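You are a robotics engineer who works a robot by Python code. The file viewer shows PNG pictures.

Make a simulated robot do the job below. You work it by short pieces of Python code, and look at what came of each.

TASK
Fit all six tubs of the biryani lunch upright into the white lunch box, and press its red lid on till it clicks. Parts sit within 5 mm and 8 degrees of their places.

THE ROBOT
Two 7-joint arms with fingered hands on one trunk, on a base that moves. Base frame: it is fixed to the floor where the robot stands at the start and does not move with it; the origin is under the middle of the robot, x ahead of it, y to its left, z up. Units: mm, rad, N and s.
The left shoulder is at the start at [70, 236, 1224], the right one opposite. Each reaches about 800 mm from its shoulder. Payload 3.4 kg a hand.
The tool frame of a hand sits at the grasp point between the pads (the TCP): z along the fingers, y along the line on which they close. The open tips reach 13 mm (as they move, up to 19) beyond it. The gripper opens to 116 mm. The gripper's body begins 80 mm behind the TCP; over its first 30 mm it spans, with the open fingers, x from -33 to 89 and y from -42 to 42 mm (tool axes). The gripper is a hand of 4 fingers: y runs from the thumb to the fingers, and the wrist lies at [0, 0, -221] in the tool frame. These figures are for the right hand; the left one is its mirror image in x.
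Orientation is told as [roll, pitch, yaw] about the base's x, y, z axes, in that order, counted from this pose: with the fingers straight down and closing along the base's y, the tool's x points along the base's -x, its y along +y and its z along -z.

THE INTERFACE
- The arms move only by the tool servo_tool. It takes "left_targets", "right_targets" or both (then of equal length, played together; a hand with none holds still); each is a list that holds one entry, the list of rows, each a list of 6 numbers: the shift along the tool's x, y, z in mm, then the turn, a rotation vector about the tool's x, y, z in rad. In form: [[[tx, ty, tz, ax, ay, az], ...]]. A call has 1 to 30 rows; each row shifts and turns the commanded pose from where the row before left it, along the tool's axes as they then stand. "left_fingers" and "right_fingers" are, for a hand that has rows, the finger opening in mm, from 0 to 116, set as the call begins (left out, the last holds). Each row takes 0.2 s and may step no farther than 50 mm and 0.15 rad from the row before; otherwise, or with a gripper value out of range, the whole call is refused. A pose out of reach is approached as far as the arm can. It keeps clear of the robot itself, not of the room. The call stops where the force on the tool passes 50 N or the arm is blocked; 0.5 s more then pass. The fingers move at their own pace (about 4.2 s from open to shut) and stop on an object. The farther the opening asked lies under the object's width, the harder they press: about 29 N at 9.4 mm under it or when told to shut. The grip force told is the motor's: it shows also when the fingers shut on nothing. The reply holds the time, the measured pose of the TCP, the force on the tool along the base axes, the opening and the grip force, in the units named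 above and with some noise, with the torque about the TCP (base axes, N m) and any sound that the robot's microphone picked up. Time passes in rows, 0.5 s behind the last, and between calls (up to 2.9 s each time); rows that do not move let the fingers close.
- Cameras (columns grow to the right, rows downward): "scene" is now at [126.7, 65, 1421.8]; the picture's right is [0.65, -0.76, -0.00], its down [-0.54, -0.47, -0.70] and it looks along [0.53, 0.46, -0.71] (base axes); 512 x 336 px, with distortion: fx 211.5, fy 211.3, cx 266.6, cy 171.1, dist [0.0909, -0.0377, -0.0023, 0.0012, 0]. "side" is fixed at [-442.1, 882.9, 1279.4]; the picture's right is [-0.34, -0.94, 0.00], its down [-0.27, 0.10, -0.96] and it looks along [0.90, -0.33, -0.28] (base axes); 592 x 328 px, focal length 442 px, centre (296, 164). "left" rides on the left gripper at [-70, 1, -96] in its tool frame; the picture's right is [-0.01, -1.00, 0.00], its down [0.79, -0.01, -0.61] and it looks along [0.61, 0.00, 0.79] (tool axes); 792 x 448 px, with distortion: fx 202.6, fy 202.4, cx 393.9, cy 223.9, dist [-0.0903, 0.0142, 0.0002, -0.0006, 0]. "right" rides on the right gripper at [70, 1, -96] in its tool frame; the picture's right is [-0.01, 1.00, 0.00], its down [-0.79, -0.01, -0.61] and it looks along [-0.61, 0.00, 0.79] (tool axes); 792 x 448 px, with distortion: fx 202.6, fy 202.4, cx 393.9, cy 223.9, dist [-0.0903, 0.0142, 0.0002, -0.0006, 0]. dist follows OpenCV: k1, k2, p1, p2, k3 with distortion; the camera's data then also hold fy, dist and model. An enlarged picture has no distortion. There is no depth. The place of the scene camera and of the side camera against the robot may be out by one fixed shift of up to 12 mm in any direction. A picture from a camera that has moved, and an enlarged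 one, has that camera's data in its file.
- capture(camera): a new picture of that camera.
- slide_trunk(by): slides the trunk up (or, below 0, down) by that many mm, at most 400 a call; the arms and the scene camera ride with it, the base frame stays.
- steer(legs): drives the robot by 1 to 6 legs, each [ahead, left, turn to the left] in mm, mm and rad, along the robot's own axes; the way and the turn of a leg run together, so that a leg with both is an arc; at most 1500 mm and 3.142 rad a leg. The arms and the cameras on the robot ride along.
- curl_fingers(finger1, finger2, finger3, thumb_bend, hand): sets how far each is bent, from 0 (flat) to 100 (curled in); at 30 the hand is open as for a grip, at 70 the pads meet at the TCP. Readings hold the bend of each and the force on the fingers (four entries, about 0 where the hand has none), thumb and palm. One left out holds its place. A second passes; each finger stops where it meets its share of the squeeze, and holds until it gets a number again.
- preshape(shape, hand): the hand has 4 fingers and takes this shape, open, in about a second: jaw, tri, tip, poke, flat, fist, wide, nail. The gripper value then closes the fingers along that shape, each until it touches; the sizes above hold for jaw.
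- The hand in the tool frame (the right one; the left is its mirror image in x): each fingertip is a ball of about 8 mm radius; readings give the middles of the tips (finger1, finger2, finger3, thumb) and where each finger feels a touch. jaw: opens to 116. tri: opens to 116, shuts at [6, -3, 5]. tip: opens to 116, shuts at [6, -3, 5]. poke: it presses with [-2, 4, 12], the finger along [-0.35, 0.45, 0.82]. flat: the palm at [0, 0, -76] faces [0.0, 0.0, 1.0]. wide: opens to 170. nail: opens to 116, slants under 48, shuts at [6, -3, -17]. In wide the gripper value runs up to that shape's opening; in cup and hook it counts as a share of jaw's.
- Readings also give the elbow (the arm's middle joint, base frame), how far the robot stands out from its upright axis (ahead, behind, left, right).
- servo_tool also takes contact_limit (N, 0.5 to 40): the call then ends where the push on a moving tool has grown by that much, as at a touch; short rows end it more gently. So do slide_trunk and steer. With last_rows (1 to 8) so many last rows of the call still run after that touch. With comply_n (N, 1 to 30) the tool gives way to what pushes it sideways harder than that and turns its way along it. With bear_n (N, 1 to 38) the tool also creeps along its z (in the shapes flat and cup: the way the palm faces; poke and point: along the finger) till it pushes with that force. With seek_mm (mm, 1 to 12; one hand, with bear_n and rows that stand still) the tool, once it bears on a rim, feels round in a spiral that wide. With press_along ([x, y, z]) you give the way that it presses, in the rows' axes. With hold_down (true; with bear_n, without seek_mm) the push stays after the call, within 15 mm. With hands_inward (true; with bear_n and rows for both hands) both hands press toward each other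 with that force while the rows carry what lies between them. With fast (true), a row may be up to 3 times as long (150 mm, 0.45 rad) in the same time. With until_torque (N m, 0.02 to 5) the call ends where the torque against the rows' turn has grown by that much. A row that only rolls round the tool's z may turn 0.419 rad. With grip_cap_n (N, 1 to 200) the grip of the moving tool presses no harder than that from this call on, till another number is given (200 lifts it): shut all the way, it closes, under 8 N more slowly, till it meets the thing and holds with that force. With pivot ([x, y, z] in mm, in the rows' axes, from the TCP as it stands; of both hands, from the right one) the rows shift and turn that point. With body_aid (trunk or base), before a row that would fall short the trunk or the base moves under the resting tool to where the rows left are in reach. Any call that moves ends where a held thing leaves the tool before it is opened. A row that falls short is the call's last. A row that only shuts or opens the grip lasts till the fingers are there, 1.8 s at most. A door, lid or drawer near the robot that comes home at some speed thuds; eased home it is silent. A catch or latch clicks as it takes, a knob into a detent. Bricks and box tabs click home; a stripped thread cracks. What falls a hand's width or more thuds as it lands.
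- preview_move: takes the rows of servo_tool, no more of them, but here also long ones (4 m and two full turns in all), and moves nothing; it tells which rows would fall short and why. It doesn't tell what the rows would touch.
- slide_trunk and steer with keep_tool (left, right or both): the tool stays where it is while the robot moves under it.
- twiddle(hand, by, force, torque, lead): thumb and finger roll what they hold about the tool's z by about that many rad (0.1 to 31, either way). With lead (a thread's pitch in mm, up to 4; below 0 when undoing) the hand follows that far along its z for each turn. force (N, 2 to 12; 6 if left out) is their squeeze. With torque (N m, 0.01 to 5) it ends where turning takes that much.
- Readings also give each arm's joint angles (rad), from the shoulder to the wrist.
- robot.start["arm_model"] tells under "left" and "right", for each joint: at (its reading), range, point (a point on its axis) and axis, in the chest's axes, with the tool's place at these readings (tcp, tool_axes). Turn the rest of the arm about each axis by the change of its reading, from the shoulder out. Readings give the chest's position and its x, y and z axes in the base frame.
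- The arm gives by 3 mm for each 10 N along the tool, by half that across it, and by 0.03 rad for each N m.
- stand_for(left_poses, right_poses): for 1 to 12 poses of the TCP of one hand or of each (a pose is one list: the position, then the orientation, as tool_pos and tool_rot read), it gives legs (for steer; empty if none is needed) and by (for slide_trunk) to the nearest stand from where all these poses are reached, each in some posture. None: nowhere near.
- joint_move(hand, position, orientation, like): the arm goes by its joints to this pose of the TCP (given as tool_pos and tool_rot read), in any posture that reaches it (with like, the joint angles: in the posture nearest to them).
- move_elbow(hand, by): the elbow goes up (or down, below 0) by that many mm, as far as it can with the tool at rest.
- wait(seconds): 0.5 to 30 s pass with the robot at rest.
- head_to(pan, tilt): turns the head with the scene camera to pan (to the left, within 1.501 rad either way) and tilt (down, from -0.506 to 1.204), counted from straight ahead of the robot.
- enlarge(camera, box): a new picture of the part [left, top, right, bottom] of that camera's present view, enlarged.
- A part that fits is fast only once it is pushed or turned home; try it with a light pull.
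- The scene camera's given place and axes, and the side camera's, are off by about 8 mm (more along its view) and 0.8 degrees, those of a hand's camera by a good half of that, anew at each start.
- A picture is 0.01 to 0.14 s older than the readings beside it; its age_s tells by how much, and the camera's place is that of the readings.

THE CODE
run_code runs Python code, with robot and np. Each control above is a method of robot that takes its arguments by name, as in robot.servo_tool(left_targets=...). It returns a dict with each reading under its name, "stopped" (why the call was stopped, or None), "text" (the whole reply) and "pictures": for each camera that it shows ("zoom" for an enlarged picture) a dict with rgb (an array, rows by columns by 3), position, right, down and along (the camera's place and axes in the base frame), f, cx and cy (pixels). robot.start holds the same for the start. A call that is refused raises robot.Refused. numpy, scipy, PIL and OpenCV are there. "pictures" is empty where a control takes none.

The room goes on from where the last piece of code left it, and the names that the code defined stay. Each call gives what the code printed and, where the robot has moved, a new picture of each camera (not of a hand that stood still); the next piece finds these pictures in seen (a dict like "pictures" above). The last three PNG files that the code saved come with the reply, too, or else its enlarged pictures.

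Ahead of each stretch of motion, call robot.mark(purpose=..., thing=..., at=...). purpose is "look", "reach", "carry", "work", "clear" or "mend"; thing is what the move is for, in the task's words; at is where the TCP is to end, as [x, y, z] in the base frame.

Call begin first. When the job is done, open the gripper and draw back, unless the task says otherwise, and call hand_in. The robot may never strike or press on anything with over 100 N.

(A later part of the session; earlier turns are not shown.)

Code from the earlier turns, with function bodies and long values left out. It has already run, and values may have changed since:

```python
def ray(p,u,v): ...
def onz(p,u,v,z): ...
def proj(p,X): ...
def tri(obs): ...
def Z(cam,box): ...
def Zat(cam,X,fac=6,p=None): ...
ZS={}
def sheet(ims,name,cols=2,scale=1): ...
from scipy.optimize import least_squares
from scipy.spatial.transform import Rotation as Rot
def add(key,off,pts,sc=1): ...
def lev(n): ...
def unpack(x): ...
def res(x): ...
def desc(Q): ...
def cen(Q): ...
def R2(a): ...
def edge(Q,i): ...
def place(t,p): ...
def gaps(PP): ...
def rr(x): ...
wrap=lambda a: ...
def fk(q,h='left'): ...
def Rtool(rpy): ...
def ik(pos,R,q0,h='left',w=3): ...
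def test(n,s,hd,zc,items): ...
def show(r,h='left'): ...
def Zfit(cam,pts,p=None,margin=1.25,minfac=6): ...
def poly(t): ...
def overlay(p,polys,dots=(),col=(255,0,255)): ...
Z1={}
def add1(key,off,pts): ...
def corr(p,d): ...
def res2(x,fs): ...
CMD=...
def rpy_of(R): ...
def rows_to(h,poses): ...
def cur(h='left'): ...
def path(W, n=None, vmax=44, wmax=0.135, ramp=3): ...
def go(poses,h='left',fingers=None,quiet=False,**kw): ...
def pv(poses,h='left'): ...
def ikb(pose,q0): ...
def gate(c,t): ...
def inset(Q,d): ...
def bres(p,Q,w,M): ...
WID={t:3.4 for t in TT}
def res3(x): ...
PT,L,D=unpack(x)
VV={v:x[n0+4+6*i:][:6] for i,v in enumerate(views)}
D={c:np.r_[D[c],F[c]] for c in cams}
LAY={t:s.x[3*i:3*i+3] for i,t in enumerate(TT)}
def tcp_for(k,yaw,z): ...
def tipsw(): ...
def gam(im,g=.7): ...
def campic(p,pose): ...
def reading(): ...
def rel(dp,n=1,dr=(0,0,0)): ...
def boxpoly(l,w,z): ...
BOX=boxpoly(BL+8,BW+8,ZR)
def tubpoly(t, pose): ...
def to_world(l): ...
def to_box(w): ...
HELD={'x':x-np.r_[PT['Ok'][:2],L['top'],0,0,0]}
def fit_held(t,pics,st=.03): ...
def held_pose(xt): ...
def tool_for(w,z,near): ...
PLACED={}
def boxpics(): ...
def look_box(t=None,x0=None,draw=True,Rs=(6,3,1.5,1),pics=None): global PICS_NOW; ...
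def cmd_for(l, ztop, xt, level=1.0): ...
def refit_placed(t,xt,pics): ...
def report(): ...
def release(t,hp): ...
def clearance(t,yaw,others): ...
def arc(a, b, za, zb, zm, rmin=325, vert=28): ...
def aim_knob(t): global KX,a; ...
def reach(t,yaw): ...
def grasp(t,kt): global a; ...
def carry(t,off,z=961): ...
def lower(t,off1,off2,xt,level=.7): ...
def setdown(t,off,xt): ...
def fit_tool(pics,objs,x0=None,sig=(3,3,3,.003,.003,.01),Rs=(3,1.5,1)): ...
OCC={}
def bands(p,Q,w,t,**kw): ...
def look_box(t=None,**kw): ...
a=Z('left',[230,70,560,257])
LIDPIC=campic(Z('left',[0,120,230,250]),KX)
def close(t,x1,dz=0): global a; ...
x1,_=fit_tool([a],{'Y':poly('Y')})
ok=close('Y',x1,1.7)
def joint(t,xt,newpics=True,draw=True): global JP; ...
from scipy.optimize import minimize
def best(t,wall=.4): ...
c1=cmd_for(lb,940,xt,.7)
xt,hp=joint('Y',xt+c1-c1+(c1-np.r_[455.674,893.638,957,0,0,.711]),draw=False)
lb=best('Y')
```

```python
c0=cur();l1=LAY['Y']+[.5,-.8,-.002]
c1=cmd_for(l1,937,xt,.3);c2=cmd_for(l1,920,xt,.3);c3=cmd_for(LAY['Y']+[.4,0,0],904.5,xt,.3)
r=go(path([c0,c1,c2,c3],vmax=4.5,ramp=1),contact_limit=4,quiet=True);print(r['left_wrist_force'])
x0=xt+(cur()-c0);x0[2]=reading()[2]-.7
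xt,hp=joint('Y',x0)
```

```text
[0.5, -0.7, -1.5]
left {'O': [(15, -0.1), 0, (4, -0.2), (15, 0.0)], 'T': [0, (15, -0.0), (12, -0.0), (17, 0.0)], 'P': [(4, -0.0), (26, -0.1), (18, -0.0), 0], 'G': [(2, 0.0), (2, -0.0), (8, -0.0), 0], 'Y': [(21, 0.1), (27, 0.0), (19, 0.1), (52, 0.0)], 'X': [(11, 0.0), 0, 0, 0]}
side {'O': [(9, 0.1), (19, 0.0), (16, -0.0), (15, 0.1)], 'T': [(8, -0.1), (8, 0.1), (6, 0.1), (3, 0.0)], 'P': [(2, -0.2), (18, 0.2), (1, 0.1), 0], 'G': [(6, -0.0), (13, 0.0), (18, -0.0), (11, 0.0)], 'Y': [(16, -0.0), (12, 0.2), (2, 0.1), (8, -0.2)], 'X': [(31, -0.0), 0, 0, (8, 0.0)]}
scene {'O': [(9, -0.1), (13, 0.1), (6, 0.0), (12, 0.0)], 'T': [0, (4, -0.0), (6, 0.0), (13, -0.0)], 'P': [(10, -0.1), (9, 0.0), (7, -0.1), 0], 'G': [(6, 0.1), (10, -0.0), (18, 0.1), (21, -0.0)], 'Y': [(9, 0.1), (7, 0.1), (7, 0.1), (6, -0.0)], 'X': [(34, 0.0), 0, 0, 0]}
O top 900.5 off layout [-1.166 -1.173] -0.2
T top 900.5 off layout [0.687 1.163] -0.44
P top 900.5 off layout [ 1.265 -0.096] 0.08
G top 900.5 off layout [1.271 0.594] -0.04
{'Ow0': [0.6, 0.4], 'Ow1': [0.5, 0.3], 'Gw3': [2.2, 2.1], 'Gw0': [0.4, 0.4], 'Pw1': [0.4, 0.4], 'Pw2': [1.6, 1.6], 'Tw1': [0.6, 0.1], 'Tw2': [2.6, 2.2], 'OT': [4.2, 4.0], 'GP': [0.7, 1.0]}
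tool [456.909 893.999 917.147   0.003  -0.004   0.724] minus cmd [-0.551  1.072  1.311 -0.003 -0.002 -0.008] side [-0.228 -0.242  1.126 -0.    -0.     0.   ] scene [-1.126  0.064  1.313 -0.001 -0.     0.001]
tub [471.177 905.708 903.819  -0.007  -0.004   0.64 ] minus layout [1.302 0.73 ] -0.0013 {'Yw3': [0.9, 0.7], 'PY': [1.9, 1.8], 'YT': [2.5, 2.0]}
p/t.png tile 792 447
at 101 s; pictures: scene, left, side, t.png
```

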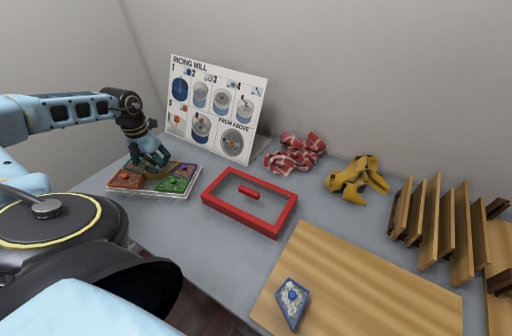

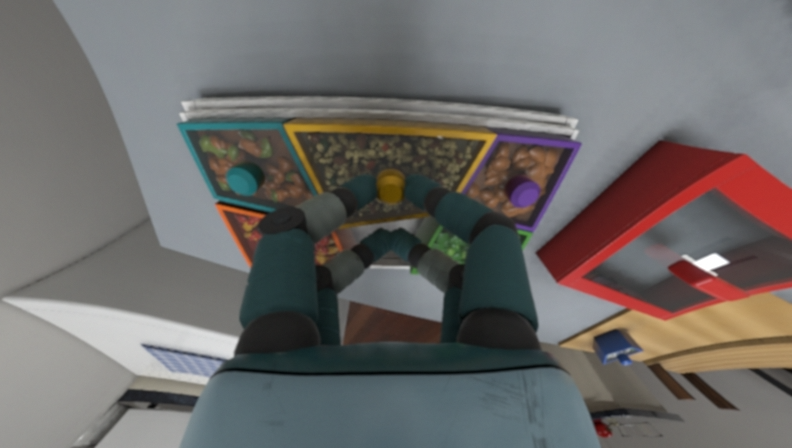

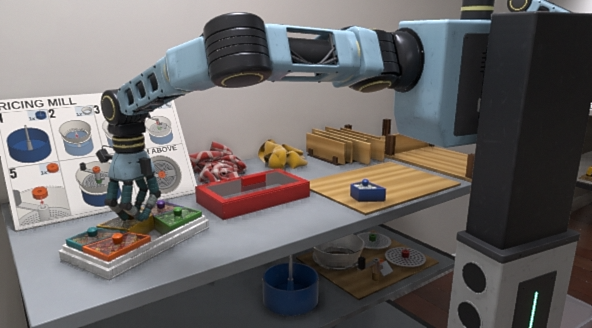

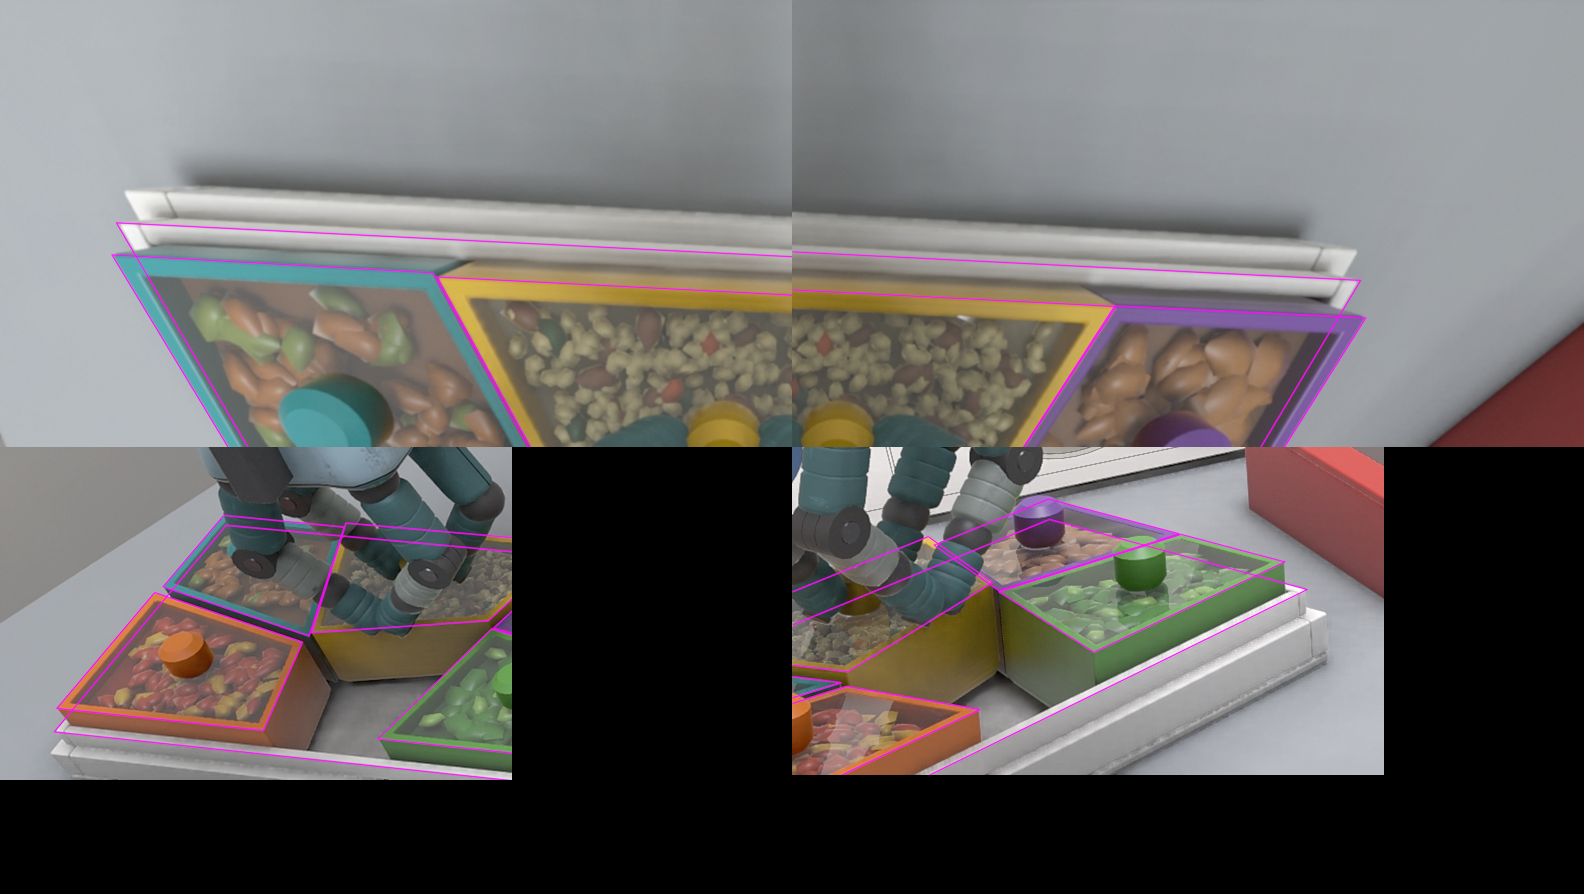

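```python
def touchdown(d):
    ps=rel([0,0,-d],3);r=go(ps,contact_limit=3,quiet=True);print(r['left_wrist_force'])
    if r['stopped']:
        i=int(r['stopped'].split('row ')[1].split()[0]);CMD['left']=[ps[i-1][:3]+[0,0,.6],Rtool(ps[i-1][3:])]
    return r
c0=cur();r=touchdown(3.9)
xt,hp=look_box('Y',x0=xt-[0,0,3.3,0,0,0],Rs=(2,1.2,1),draw=False)
if hp[2]<901.4:
    xt=release('Y',hp)
OCC.clear()
for yw_ in (-3,85):
    g=tcp_for(PT['Bk'],np.radians(yw_),931)
    p=path(arc(cur(),g,cur()[2]+32,950,975));print(len(p),pv(np.vstack([p,g-[0,0,15,0,0,0],g+[0,0,25,0,0,0]])))
sheet([gam(PICS_NOW[0]['rgb'])],'p/t.png',cols=1)
```

```text
[-1.0, 1.1, 0.4]
tool [456.583 893.267 913.753   0.004  -0.004   0.723] minus cmd [-0.878  0.34   1.817 -0.003 -0.001 -0.008]
{'X': [(5, -0.09), 0, 0, 0], 'O': [(16, -0.01), 0, (4, -0.17), (11, 0.02)], 'T': [(22, -0.05), (10, 0.04), (14, -0.04), (13, 0.03)], 'P': [(4, -0.08), (22, -0.01), (19, -0.03), (19, -0.04)], 'G': [(4, 0.08), (4, 0.03), (8, -0.04), (1, 0.06)]}
held [-18.436  -1.013  13.149   0.006   0.003   0.083] {'Y': [(8, 0.02), (12, -0.05), (6, -0.0), (20, -0.01)]}
tub [470.844 905.129 900.726  -0.002  -0.007   0.641] in box [ 6.24  29.831  1.533] minus layout [1.544 0.108] -0.0011
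{'Yw3': [1.5, 1.3], 'PY': [1.5, 1.4], 'YT': [2.6, 2.0]}
32.7 [0.2, 0.0, 0.0, 0.0, 1.8, 0.0] [[-18.7, 24.8, 4.8], [18.8, 23.4, 3.6], [18.7, -22.4, 3.9], [-19.5, -25.3, 5.1]]
tool [456.778 892.542 913.957   0.004  -0.006   0.724] minus cmd [-0.683 -0.385  2.02  -0.002 -0.004 -0.008]
{'X': [(7, -0.04), 0, 0, 0], 'O': [(11, 0.01), 0, (2, -0.01), (11, -0.01)], 'T': [(20, 0.02), (8, 0.05), (14, -0.0), (12, 0.05)], 'P': [0, (23, 0.01), (20, -0.04), (18, 0.08)], 'G': [0, 0, (6, -0.12), (5, -0.1)]}
O top 900.5 off layout [-1.166 -1.173] -0.2
T top 900.5 off layout [0.687 1.163] -0.44
P top 900.5 off layout [ 1.265 -0.096] 0.08
G top 900.5 off layout [1.271 0.594] -0.04
Y top 900.7 off layout [2.772 0.44 ] -0.05
{'Ow0': [0.6, 0.4], 'Ow1': [0.5, 0.3], 'Gw3': [2.2, 2.1], 'Gw0': [0.4, 0.4], 'Pw1': [0.4, 0.4], 'Pw2': [1.6, 1.6], 'Yw3': [1.2, 1.0], 'Tw1': [0.6, 0.1], 'Tw2': [2.6, 2.2], 'OT': [4.2, 4.0], 'GP': [0.7, 1.0], 'PY': [0.5, 0.3], 'YT': [3.8, 3.3]}
19 left hand would fall short: row 16, 17 (row 16: joint 4 at its end (1 is at the shoulder); short by 44.0 mm and 0.052 rad; the last pose is in reach with the trunk moved by 100.0 mm; with body_aid the robot looks for a place from which the rows are in reach)
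20 every row is in reach
p/t.png tile 792 447
at 104 s; pictures: scene, left, side, t.png
```

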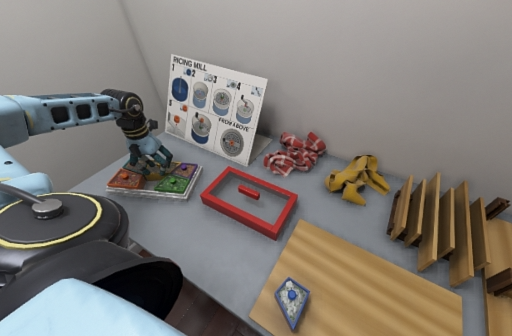

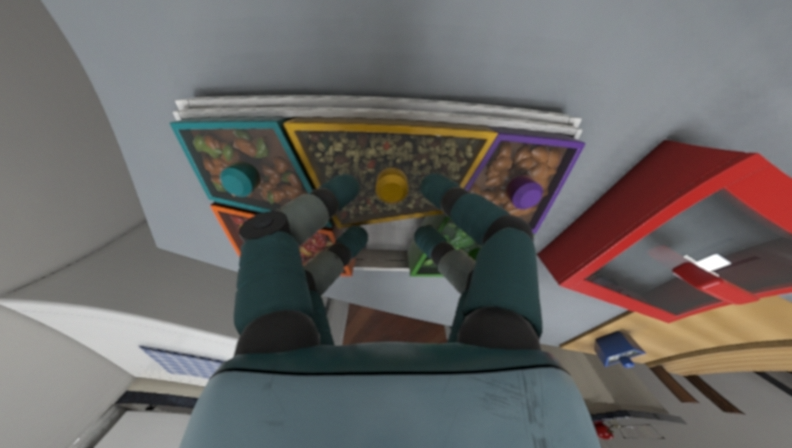

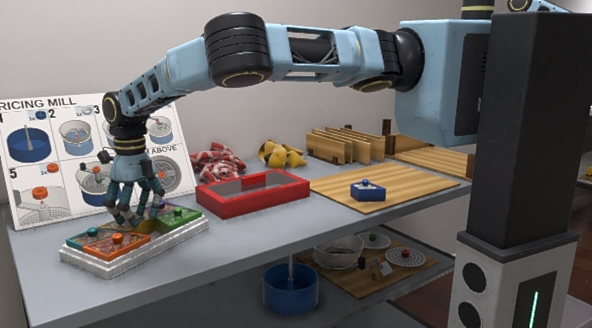

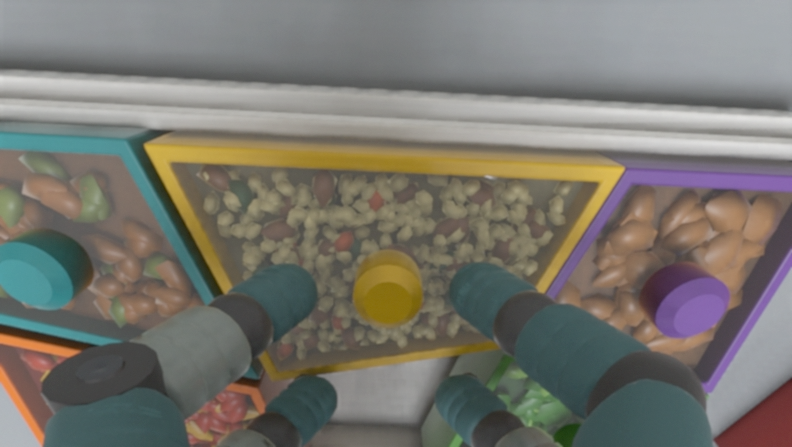

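```python
kt,info=reach('B',90)
```

```text
20 every row is in reach
stopped None t 109.7
  tool_pos [494.3, 326.0, 934.7]
  tool_rot [0.001, 0.004, 1.561]
  wrist_force [0.7, -0.3, -0.4]
  wrist_torque [-0.01, 0.01, -0.01]
  gripper_width 32.1
  grasp_force 0.1
  finger forces [0.0, 0.0, 0.0, 0.1, 0.1, 0.0]
  fingertips [[-19.3, 24.3, 5.3], [19.0, 24.2, 4.2], [18.9, -24.3, 3.8], [-19.6, -24.3, 5.1]]
  joint angles [1.138, 0.682, -1.513, 2.47, -1.951, 1.689, 1.646]
  elbow [490.3, 634.3, 1129.1]
  left joints allow a turn about the tool's z of [4.712, -1.396]
  cmd [497.997 326.017 931.      0.      0.      1.571]
tool [496.131 326.353 933.53    0.001   0.005   1.567] minus cmd [-1.866  0.336  2.53   0.001  0.005 -0.004] {'B': [(4, -0.26), (4, 0.15), (11, -0.04), (6, 0.09)]} knob in tool [-18.756  -1.807  15.461]
p/t.png tile 792 447
at 110 s; pictures: scene, left, side, t.png
```

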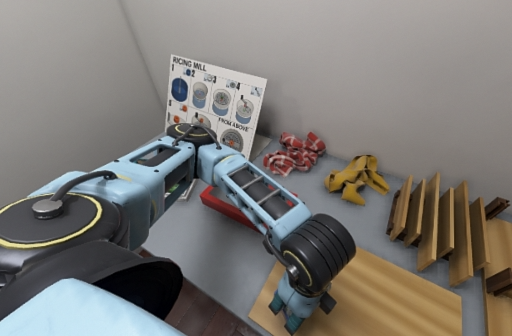

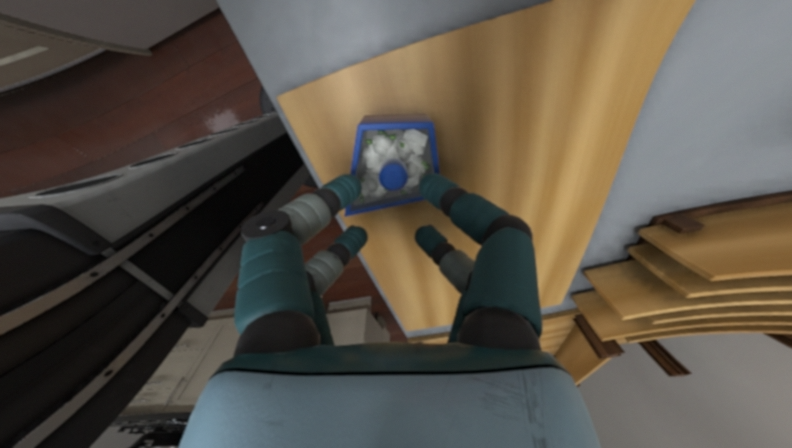

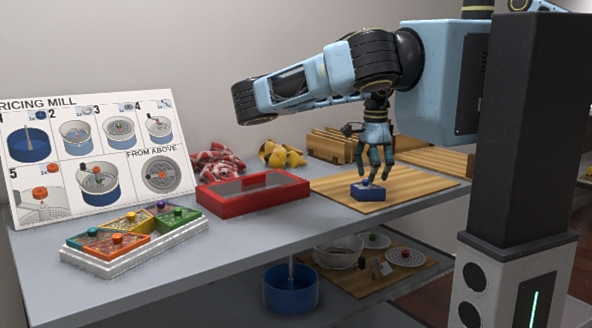

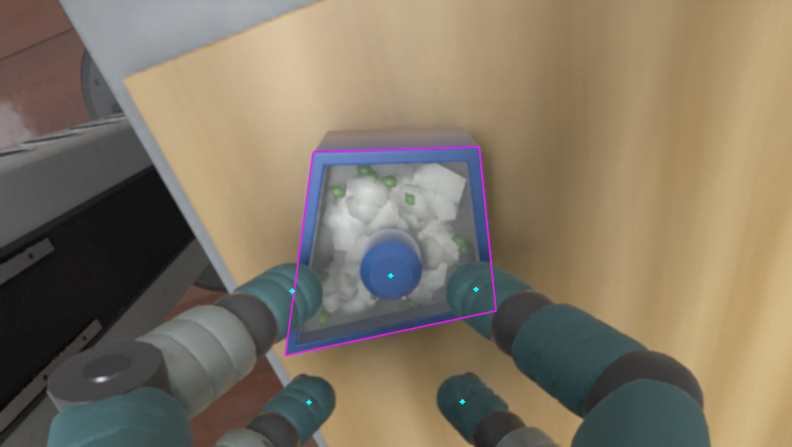

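```python
ok=grasp('B',kt-[0,0,.5]);print(ok)
lb=best('B',0)
if ok:
    w=to_world(lb);c=cur();g=tool_for(w,956,c[5]+wrap(w[2]))+[.3,-1,0,0,0,0];dy=g[5]-c[5]
    p=path([c,c+[2,0,16,0,0,0],c+[25,8,48,0,0,.03*dy],[570,420,998,0,0,c[5]+.2*dy],[590,570,1000,0,0,c[5]+.48*dy],[530,740,1000,0,0,c[5]+.74*dy],g+[25,-45,40,0,0,-.07*dy],g+[0,0,22,0,0,0],g])
    s=pv(np.vstack([p,g-[0,0,44,0,0,0]]));print(len(p),s)
    if 'every row' in s:
        robot.mark(purpose='carry',thing='blue tub',at=[float(g[0]),float(g[1]),915])
        go(p);xt,hp=look_box('B',draw=False);xt,hp=joint('B',xt);lb=best('B',0)
```

```text
before closing [-19.318   0.927   1.288]
14.1 [16.4, 0.1, 0.0, 0.1, 16.2, 0.1] [[-18.9, 9.2, 4.2], None, None, [-20.2, -9.0, 3.6]]
(array([ -0.504, -19.311,  14.592,   0.002,   0.013,   1.55 ]), {'B': [(6, -0.09), (5, 0.47), (11, -0.03), (5, 0.16)]})
True
best [ 0.749  0.04  -0.002] {'Bw0': [1.5, 1.4], 'OB': [3.8, 3.9], 'BG': [1.9, 2.1], 'BY': [1.4, 1.5]}
21 every row is in reach
stopped None t 117.4
  tool_pos [438.9, 881.1, 960.4]
  tool_rot [0.0, -0.004, -2.512]
  wrist_force [-0.9, -0.2, -0.4]
  wrist_torque [0.02, -0.01, 0.0]
  gripper_width 14.1
  grasp_force 17.4
  finger forces [16.4, 0.0, 0.0, 0.0, 16.2, 0.0]
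  fingertips [[-18.7, 14.1, 4.2], [19.2, 4.6, 0.1], [19.0, -6.7, 1.3], [-18.9, -14.1, 3.2]]
  joint angles [1.141, 1.991, -1.461, 1.599, -1.4, 1.286, 1.691]
  elbow [196.3, 711.9, 1259.5]
  left_touch [[-18.5, 9.0, 3.6], None, None, [-18.3, -8.3, 3.6]]
  left joints allow a turn about the tool's z of [4.712, -1.222]
  cmd [437.91  878.843 956.      0.      0.     -2.506]
tool [437.258 882.23  958.663   0.004  -0.004  -2.513] minus cmd [-0.652  3.387  2.663  0.004 -0.004 -0.007]
{'X': [(52, 0.0), 0, 0, 0], 'O': [(32, 0.01), (32, 0.06), 0, (42, 0.04)], 'T': [(6, -0.36), (2, 0.12), (8, 0.03), (32, -0.04)], 'P': [(14, -0.1), (8, 0.1), (6, 0.08), (6, -0.09)], 'G': [(21, -0.05), (19, -0.05), 0, (34, 0.0)], 'Y': [(6, 0.13), 0, (4, -0.0), (14, -0.48)]}
held [ -0.539 -19.19   14.43    0.025   0.032   1.529] {'B': [(5, -0.04), (5, 0.01), (11, -0.05), (5, -0.03)]}
tub [421.3   870.674 944.931   0.035  -0.022   2.24 ] in box [  1.999 -30.366   3.133] minus layout [-1.415  0.882] 0.0113
{'Bw0': [2.0, 2.5], 'OB': [1.5, 2.2], 'BG': [4.8, 4.1], 'BY': [0.5, -0.5]}
left {'O': [(32, -0.0), (39, 0.0), 0, (42, 0.0)], 'T': [(4, 0.1), (2, 0.2), (11, 0.1), (36, 0.0)], 'P': [(18, -0.0), (9, -0.0), (6, -0.1), (4, 0.0)], 'G': [(22, -0.0), (24, -0.0), 0, (36, -0.0)], 'Y': [(4, -0.0), 0, (4, 0.0), (13, -0.0)], 'B': [(15, -0.1), (15, 0.0), (26, -0.0), (14, 0.1)], 'X': [(47, 0.0), 0, 0, 0]}
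side {'O': [(9, 0.1), (12, 0.0), (8, -0.2), (16, 0.1)], 'T': [(20, 0.2), (8, -0.1), (6, 0.2), (5, -0.0)], 'P': [(4, 0.3), (18, 0.1), 0, 0], 'G': [(6, -0.0), (5, 0.0), 0, (9, 0.1)], 'Y': [(22, 0.0), 0, 0, (14, 0.0)], 'B': [(7, 0.3), (8, 0.4), (4, 0.1), (10, -0.1)], 'X': [(17, -0.1), 0, 0, (8, 0.0)]}
scene {'O': [(9, 0.0), (13, 0.0), 0, (6, 0.0)], 'T': [0, (6, -0.0), (4, 0.2), (6, -0.0)], 'P': [(10, -0.1), (9, -0.0), (7, -0.1), (7, 0.2)], 'G': [(6, 0.0), (10, 0.0), (18, -0.0), (21, 0.0)], 'Y': [0, 0, (7, 0.1), (25, 0.0)], 'B': [(6, 0.0), (18, -0.0), (12, 0.0), (4, -0.1)], 'X': [(31, 0.0), 0, 0, 0]}
O top 900.6 off layout [-1.241 -1.371] -0.13
T top 900.6 off layout [0.677 1.04 ] -0.38
P top 900.6 off layout [ 1.195 -0.109] 0.05
G top 900.6 off layout [1.129 0.544] 0.06
Y top 900.6 off layout [2.644 0.033] 0.03
{'Ow0': [0.5, 0.4], 'Ow1': [0.2, 0.1], 'Gw3': [2.1, 2.1], 'Gw0': [0.5, 0.6], 'Pw1': [0.5, 0.4], 'Pw2': [1.6, 1.6], 'Yw3': [1.5, 1.5], 'Tw1': [0.7, 0.3], 'Tw2': [2.5, 2.2], 'OT': [4.4, 4.1], 'GP': [0.8, 0.9], 'PY': [0.4, 0.3], 'YT': [3.6, 3.0]}
tool [437.331 882.051 958.701   0.002  -0.005  -2.512] minus cmd [-0.579  3.209  2.701  0.002 -0.005 -0.006] side [-0.261 -0.245  1.133 -0.    -0.    -0.   ] scene [-1.13  -0.56   0.913 -0.001  0.     0.   ]
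tub [421.4   870.45  944.856   0.027  -0.029   2.243] minus layout [-1.178  0.819] 0.0135 {'Bw0': [1.9, 2.5], 'OB': [1.8, 2.6], 'BG': [4.5, 3.7], 'BY': [0.2, -0.8]}
p/t.png tile 792 447
best [ 0.792 -0.153 -0.001] {'Bw0': [1.3, 1.3], 'OB': [3.9, 4.0], 'BG': [1.7, 1.9], 'BY': [1.2, 1.3]}
at 117 s; pictures: scene, left, side, t.png
```

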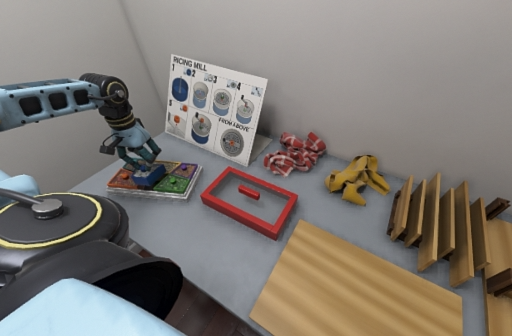

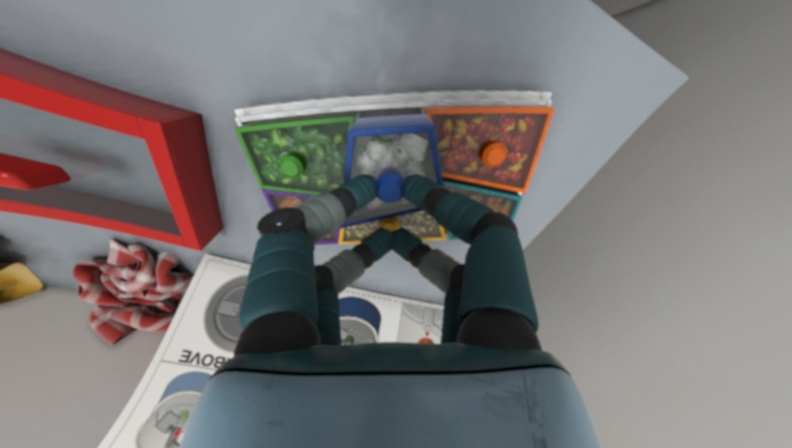

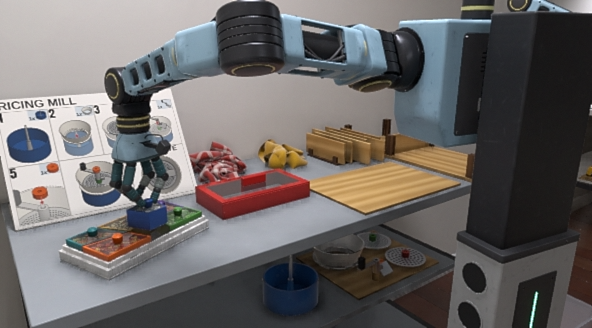

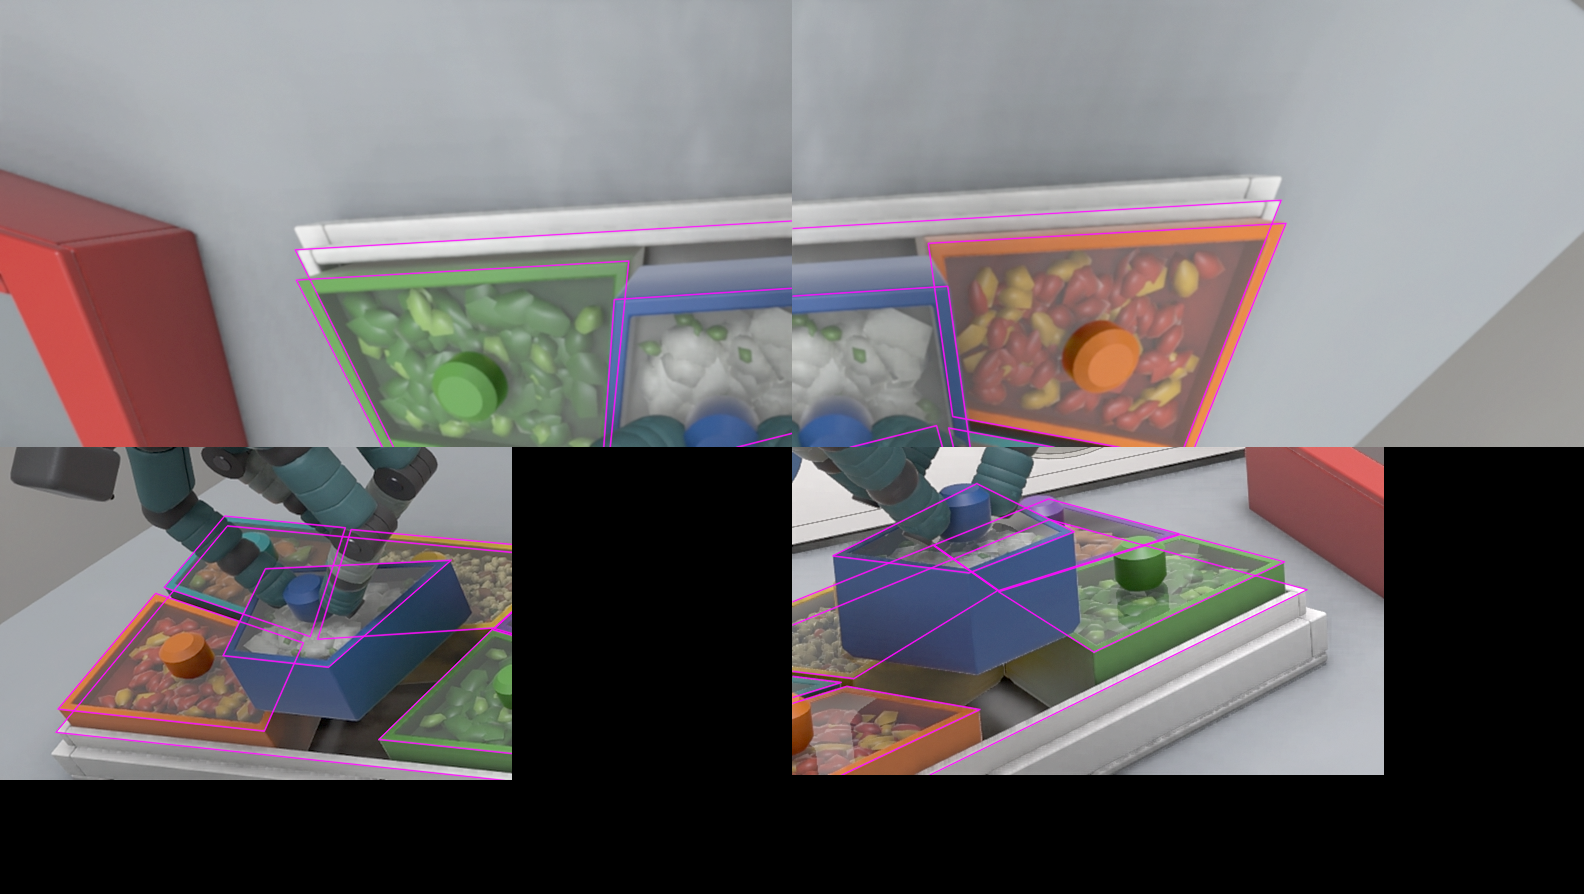

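```python
c0=cur();lB=LAY['B']+[.3,-.3,0];c1=cmd_for(lB,939.6,xt,.9)
r=go(path([c0,c1],n=3,ramp=0),contact_limit=3,quiet=True)
xt,hp=joint('B',xt+(c1-c0))
```

```text
left {'O': [(32, -0.0), (39, 0.1), 0, (39, 0.1)], 'T': [(6, 0.1), (2, 0.1), (11, 0.1), (36, 0.0)], 'P': [(15, -0.0), (9, 0.0), (8, -0.1), (4, 0.0)], 'G': [(23, 0.0), (21, -0.1), 0, (37, -0.0)], 'Y': [(5, -0.0), 0, (4, 0.0), (11, 0.0)], 'B': [(16, -0.1), (14, 0.0), (26, -0.1), (16, 0.0)], 'X': [(44, 0.0), 0, 0, 0]}
side {'O': [(9, 0.1), (16, 0.0), (10, -0.2), (16, 0.1)], 'T': [(20, 0.3), (8, -0.0), (6, 0.2), (6, 0.0)], 'P': [(4, 0.2), (18, 0.1), (1, 0.8), 0], 'G': [(6, -0.1), (5, 0.0), 0, (10, 0.2)], 'Y': [(22, 0.1), 0, 0, (16, -0.0)], 'B': [(10, 0.1), (6, 0.1), (3, 0.1), (11, -0.3)], 'X': [(12, -0.1), 0, 0, (8, 0.0)]}
scene {'O': [(9, 0.0), (13, -0.0), 0, (8, 0.1)], 'T': [(4, -0.2), (8, -0.1), (4, 0.0), (7, -0.0)], 'P': [(10, -0.1), (9, -0.0), (7, -0.1), (7, 0.1)], 'G': [(6, 0.0), (10, 0.0), (18, -0.0), (21, 0.0)], 'Y': [0, 0, (7, 0.0), (23, 0.0)], 'B': [(7, 0.1), (18, -0.0), (10, -0.0), (4, -0.2)], 'X': [(29, 0.0), 0, 0, 0]}
O top 900.7 off layout [-1.303 -1.419] -0.14
T top 900.7 off layout [0.621 0.993] -0.35
P top 900.7 off layout [ 1.207 -0.132] 0.09
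G top 900.7 off layout [1.152 0.524] 0.1
Y top 900.7 off layout [2.628 0.002] 0.01
{'Ow0': [0.4, 0.3], 'Ow1': [0.2, 0.1], 'Gw3': [2.0, 2.1], 'Gw0': [0.4, 0.6], 'Pw1': [0.4, 0.4], 'Pw2': [1.6, 1.6], 'Yw3': [1.5, 1.5], 'Tw1': [0.7, 0.3], 'Tw2': [2.5, 2.1], 'OT': [4.3, 4.2], 'GP': [0.8, 0.9], 'PY': [0.4, 0.3], 'YT': [3.6, 3.1]}
tool [436.808 879.24  953.63    0.023   0.018  -2.521] minus cmd [-0.761  2.388  2.333 -0.002 -0.008 -0.002] side [-0.246 -0.235  1.05  -0.    -0.    -0.   ] scene [-0.988 -0.962  0.607 -0.002 -0.     0.   ]
tub [421.204 867.686 939.312   0.007   0.001   2.232] minus layout [ 0.852 -1.067] 0.0031 {'Bw0': [0.3, 0.4], 'OB': [3.8, 4.0], 'BG': [1.5, 1.6], 'BY': [2.2, 2.0]}
p/t.png tile 792 447
at 118 s; pictures: scene, left, side, t.png
```

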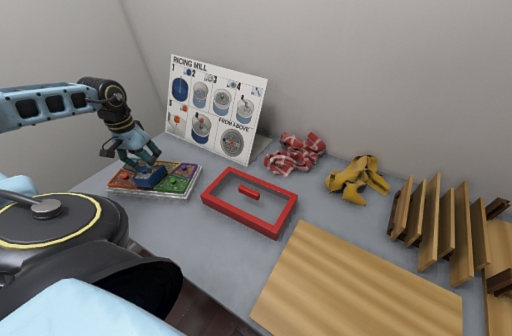

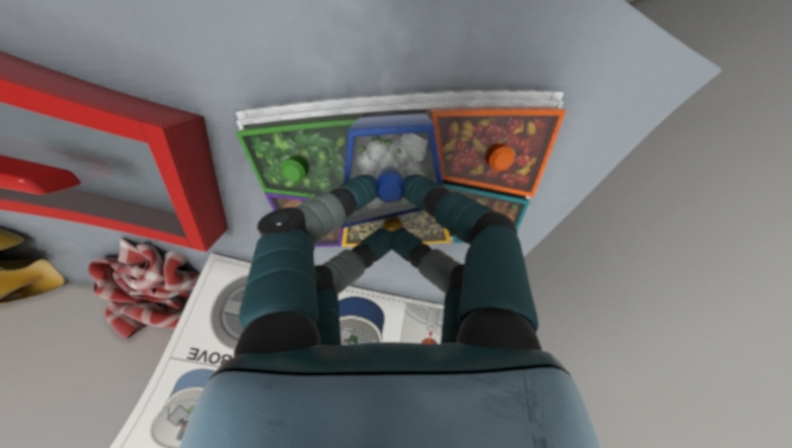

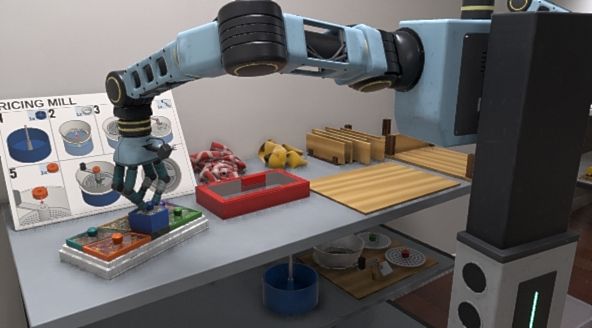

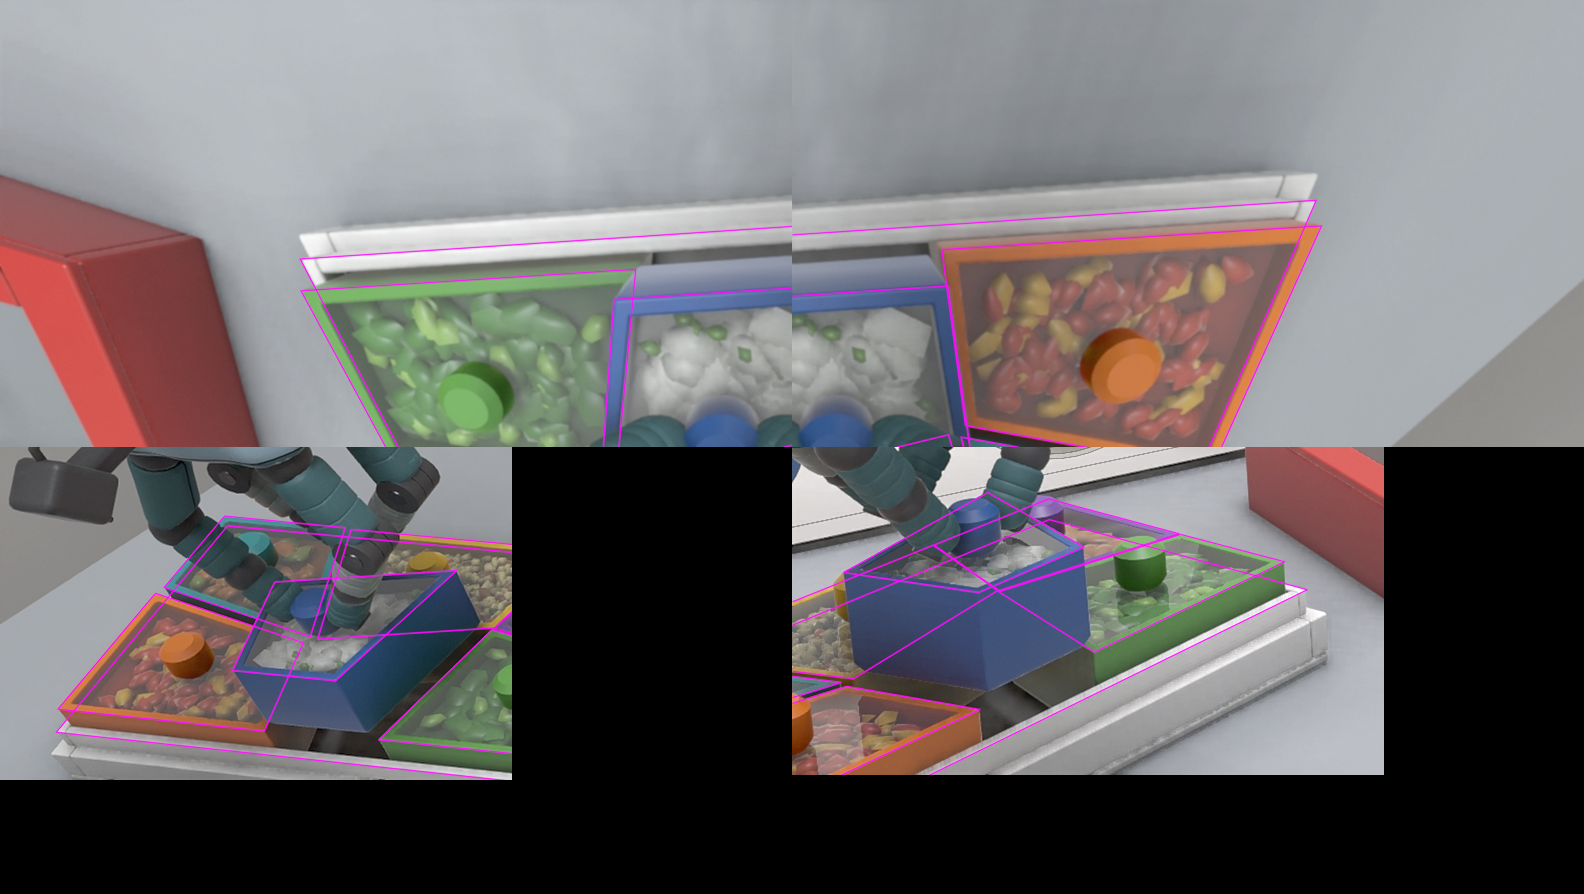

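```python
c0=cur();lB=LAY['B']+[.5,0,0]
c1=c0-[0,0,4,0,0,0];c2=cmd_for(lB,930,xt,.3);c3=cmd_for(lB,900.3,xt,.3)
ps=path([c0,c1,c2,c3],vmax=4,ramp=2)
r=go(ps,contact_limit=3.5,quiet=True);print(r['left_wrist_force'],len(ps))
if r['stopped']:
    i=int(r['stopped'].split('row ')[1].split()[0]);CMD['left']=[ps[i-1][:3]+[0,0,.6],Rtool(ps[i-1][3:])]
x0=xt+(cur()-c0);x0[2]=reading()[2]-1.4
xt,hp=joint('B',x0)
```

```text
[1.1, -0.5, 0.7] 12
left {'O': [(22, -0.0), (33, -0.0), (22, -0.0), (25, 0.1)], 'T': [(12, -0.2), (1, 0.1), (9, -0.0), (11, -0.0)], 'P': [(2, 0.0), (6, 0.0), 0, (7, -0.0)], 'G': [(16, -0.0), (6, -0.1), (8, -0.1), (31, -0.1)], 'Y': [(10, -0.0), (23, 0.0), (6, 0.0), (12, 0.0)], 'B': [(17, -0.1), (15, 0.1), (24, -0.0), (16, 0.1)], 'X': [(12, 0.0), 0, 0, 0]}
side {'O': [(9, 0.1), (18, 0.1), (8, -0.0), (16, 0.1)], 'T': [(20, 0.3), (7, -0.2), (6, 0.0), (1, 0.3)], 'P': [(4, 0.3), (14, 0.1), (2, 0.0), (7, 0.0)], 'G': [(6, 0.0), (9, -0.0), (6, 0.5), (11, 0.1)], 'Y': [(22, 0.0), (14, -0.1), (8, 0.1), (15, -0.0)], 'B': [(10, 0.1), (10, -0.0), (12, 0.5), (12, 0.1)], 'X': [0, 0, 0, (7, 0.0)]}
scene {'O': [(9, -0.1), (13, 0.0), (5, 0.1), (5, 0.1)], 'T': [(11, -0.1), 0, (2, 0.0), (5, 0.0)], 'P': [(10, -0.0), (9, -0.0), (7, -0.1), (7, 0.0)], 'G': [(6, 0.1), (10, -0.0), (18, -0.0), (21, 0.0)], 'Y': [(8, 0.1), (11, -0.1), (7, 0.1), (17, 0.1)], 'B': [(10, -0.0), (14, 0.1), (10, -0.1), (8, 0.1)], 'X': [(12, -0.0), 0, 0, 0]}
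O top 900.7 off layout [-1.392 -1.302] -0.26
T top 900.7 off layout [0.453 1.247] -0.3
P top 900.7 off layout [ 1.135 -0.066] -0.02
G top 900.7 off layout [1.046 0.584] 0.04
Y top 900.7 off layout [2.55  0.061] -0.11
{'Ow0': [0.4, 0.2], 'Ow1': [0.4, 0.1], 'Gw3': [2.1, 2.1], 'Gw0': [0.6, 0.7], 'Pw1': [0.6, 0.5], 'Pw2': [1.6, 1.5], 'Yw3': [1.6, 1.3], 'Tw1': [0.4, 0.1], 'Tw2': [2.3, 2.0], 'OT': [4.3, 4.4], 'GP': [0.9, 0.9], 'PY': [0.4, 0.3], 'YT': [3.5, 3.3]}
tool [437.775 878.832 914.922   0.024   0.019  -2.523] minus cmd [-0.367  1.151  2.505 -0.001 -0.009  0.   ] side [-0.208 -0.382  0.787 -0.    -0.    -0.   ] scene [-1.778 -0.749  0.575 -0.002  0.001  0.   ]
tub [422.11  867.371 900.726  -0.002   0.006   2.227] minus layout [ 1.665 -0.559] -0.0017 {'Bw0': [0.9, 0.8], 'OB': [4.8, 4.9], 'BG': [0.6, 0.9], 'BY': [1.9, 1.9]}
p/t.png tile 792 447
at 121 s; pictures: scene, left, side, t.png
```

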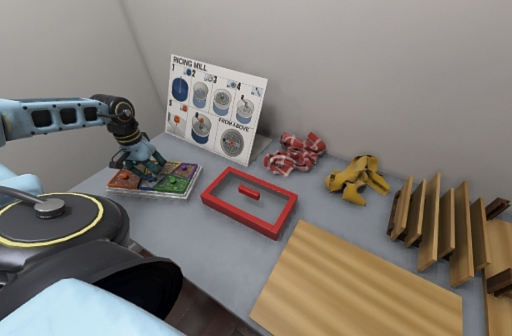

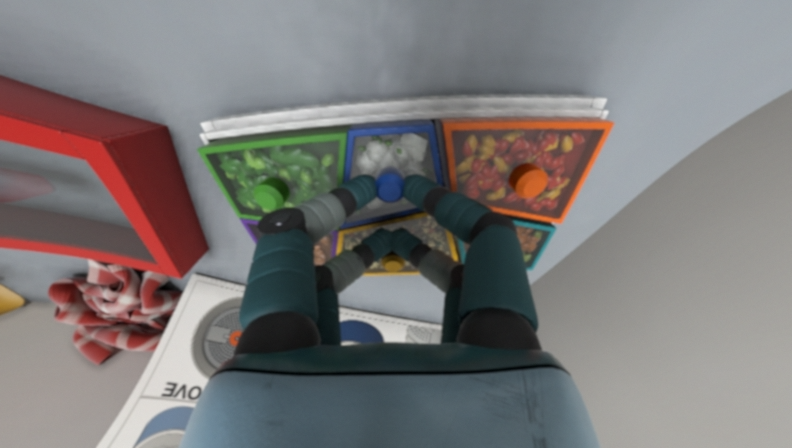

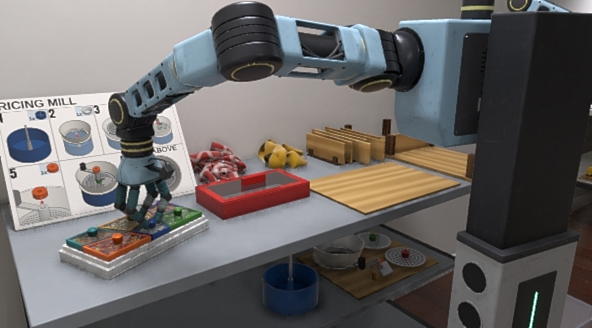

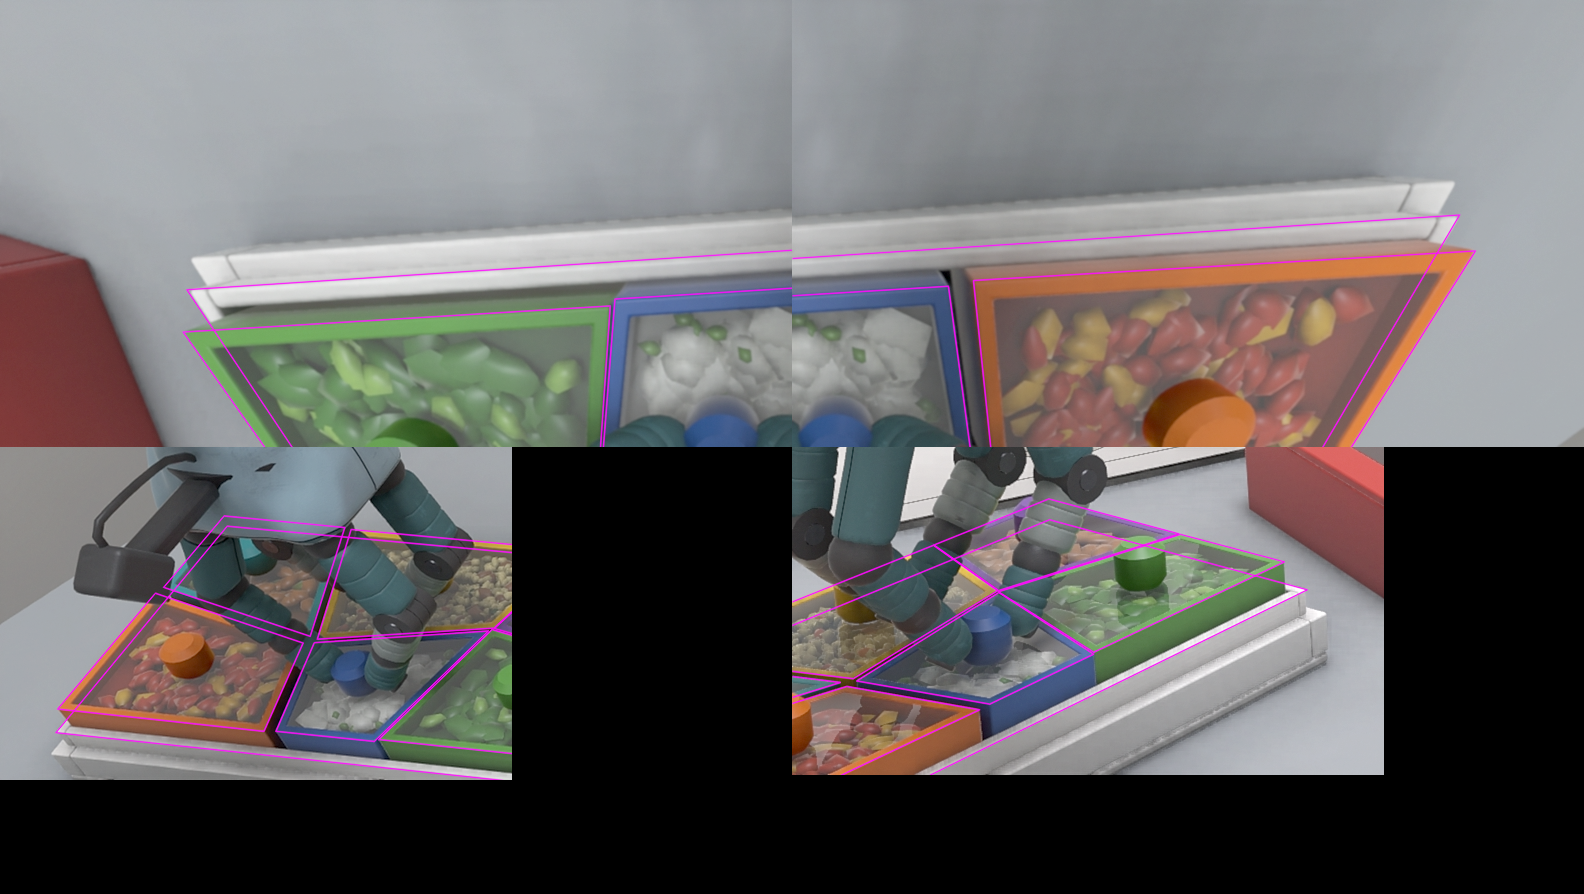

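```python
xt=release('B',hp);OCC.clear()
Dq=poly('D');DC=Dq.mean(0);dd=Dq[0]+Dq[1]-Dq[2]-Dq[3];DA=np.arctan2(dd[1],dd[0]);print(DC,np.degrees(DA))
def rect(l,w,z,pose):
    return np.c_[np.array([[-l,-w],[l,-w],[l,w],[-l,w]])/2,[z]*4]@Rot.from_euler('xyz',pose[3:]).as_matrix().T+pose[:3]
LP=np.r_[DC,0,0,DA]
pl=[rect(257.2,143.2,0,LP),rect(257.2-35.2,143.2-35.2,0,LP),rect(60,14,0,LP),rect(60,14,19,LP),rect(257.2,143.2,-42.6,LP)]
ps_=[corr(ZS['lidA','side'],D['side']),corr(Z1['D','scene'],D['scene']+np.r_[VV['scene',1],0]),corr(Z1['D','left'],D['left']+np.r_[VV['left',1],0]),corr(ZS['lidA','right'],D['right']+np.r_[VV['right',0],0]),LIDPIC,corr(Z('side',[225,165,285,198]),D['side'])]
sheet([overlay(p,pl,col=(0,255,255)) for p in ps_],'p/t.png',cols=2)
```

```text
32.8 [0.1, 0.0, 0.0, 0.0, 0.0, 0.1] [[-18.6, 23.5, 4.8], [19.3, 22.7, 4.3], [18.7, -23.2, 3.7], [-19.6, -23.9, 4.0]]
tool [437.657 878.664 914.972   0.024   0.019  -2.523] minus cmd [-0.485  0.984  2.556 -0.001 -0.009 -0.   ]
{'X': [(19, -0.0), 0, 0, 0], 'O': [(17, -0.05), (26, -0.0), (18, -0.02), (14, 0.11)], 'T': [(12, -0.05), 0, (9, 0.01), (9, -0.06)], 'G': [(12, 0.0), (2, -0.12), (6, -0.13), (40, -0.03)], 'Y': [(4, 0.15), (20, 0.04), 0, (18, -0.03)]}
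O top 900.7 off layout [-1.392 -1.302] -0.26
T top 900.7 off layout [0.453 1.247] -0.3
P top 900.7 off layout [ 1.135 -0.066] -0.02
G top 900.7 off layout [1.046 0.584] 0.04
Y top 900.7 off layout [2.55  0.061] -0.11
B top 900.7 off layout [ 1.781 -0.56 ] -0.1
{'Ow0': [0.4, 0.2], 'Ow1': [0.4, 0.1], 'Bw0': [0.9, 0.8], 'Gw3': [2.1, 2.1], 'Gw0': [0.6, 0.7], 'Pw1': [0.6, 0.5], 'Pw2': [1.6, 1.5], 'Yw3': [1.6, 1.3], 'Tw1': [0.4, 0.1], 'Tw2': [2.3, 2.0], 'OT': [4.3, 4.4], 'OB': [4.9, 5.1], 'BG': [0.5, 0.7], 'GP': [0.9, 0.9], 'PY': [0.4, 0.3], 'YT': [3.5, 3.3], 'BY': [1.9, 1.9]}
[605.379 608.89  903.399] 107.21863660149964
p/t.png tile 792 447
at 122 s; pictures: scene, left, side, t.png
```

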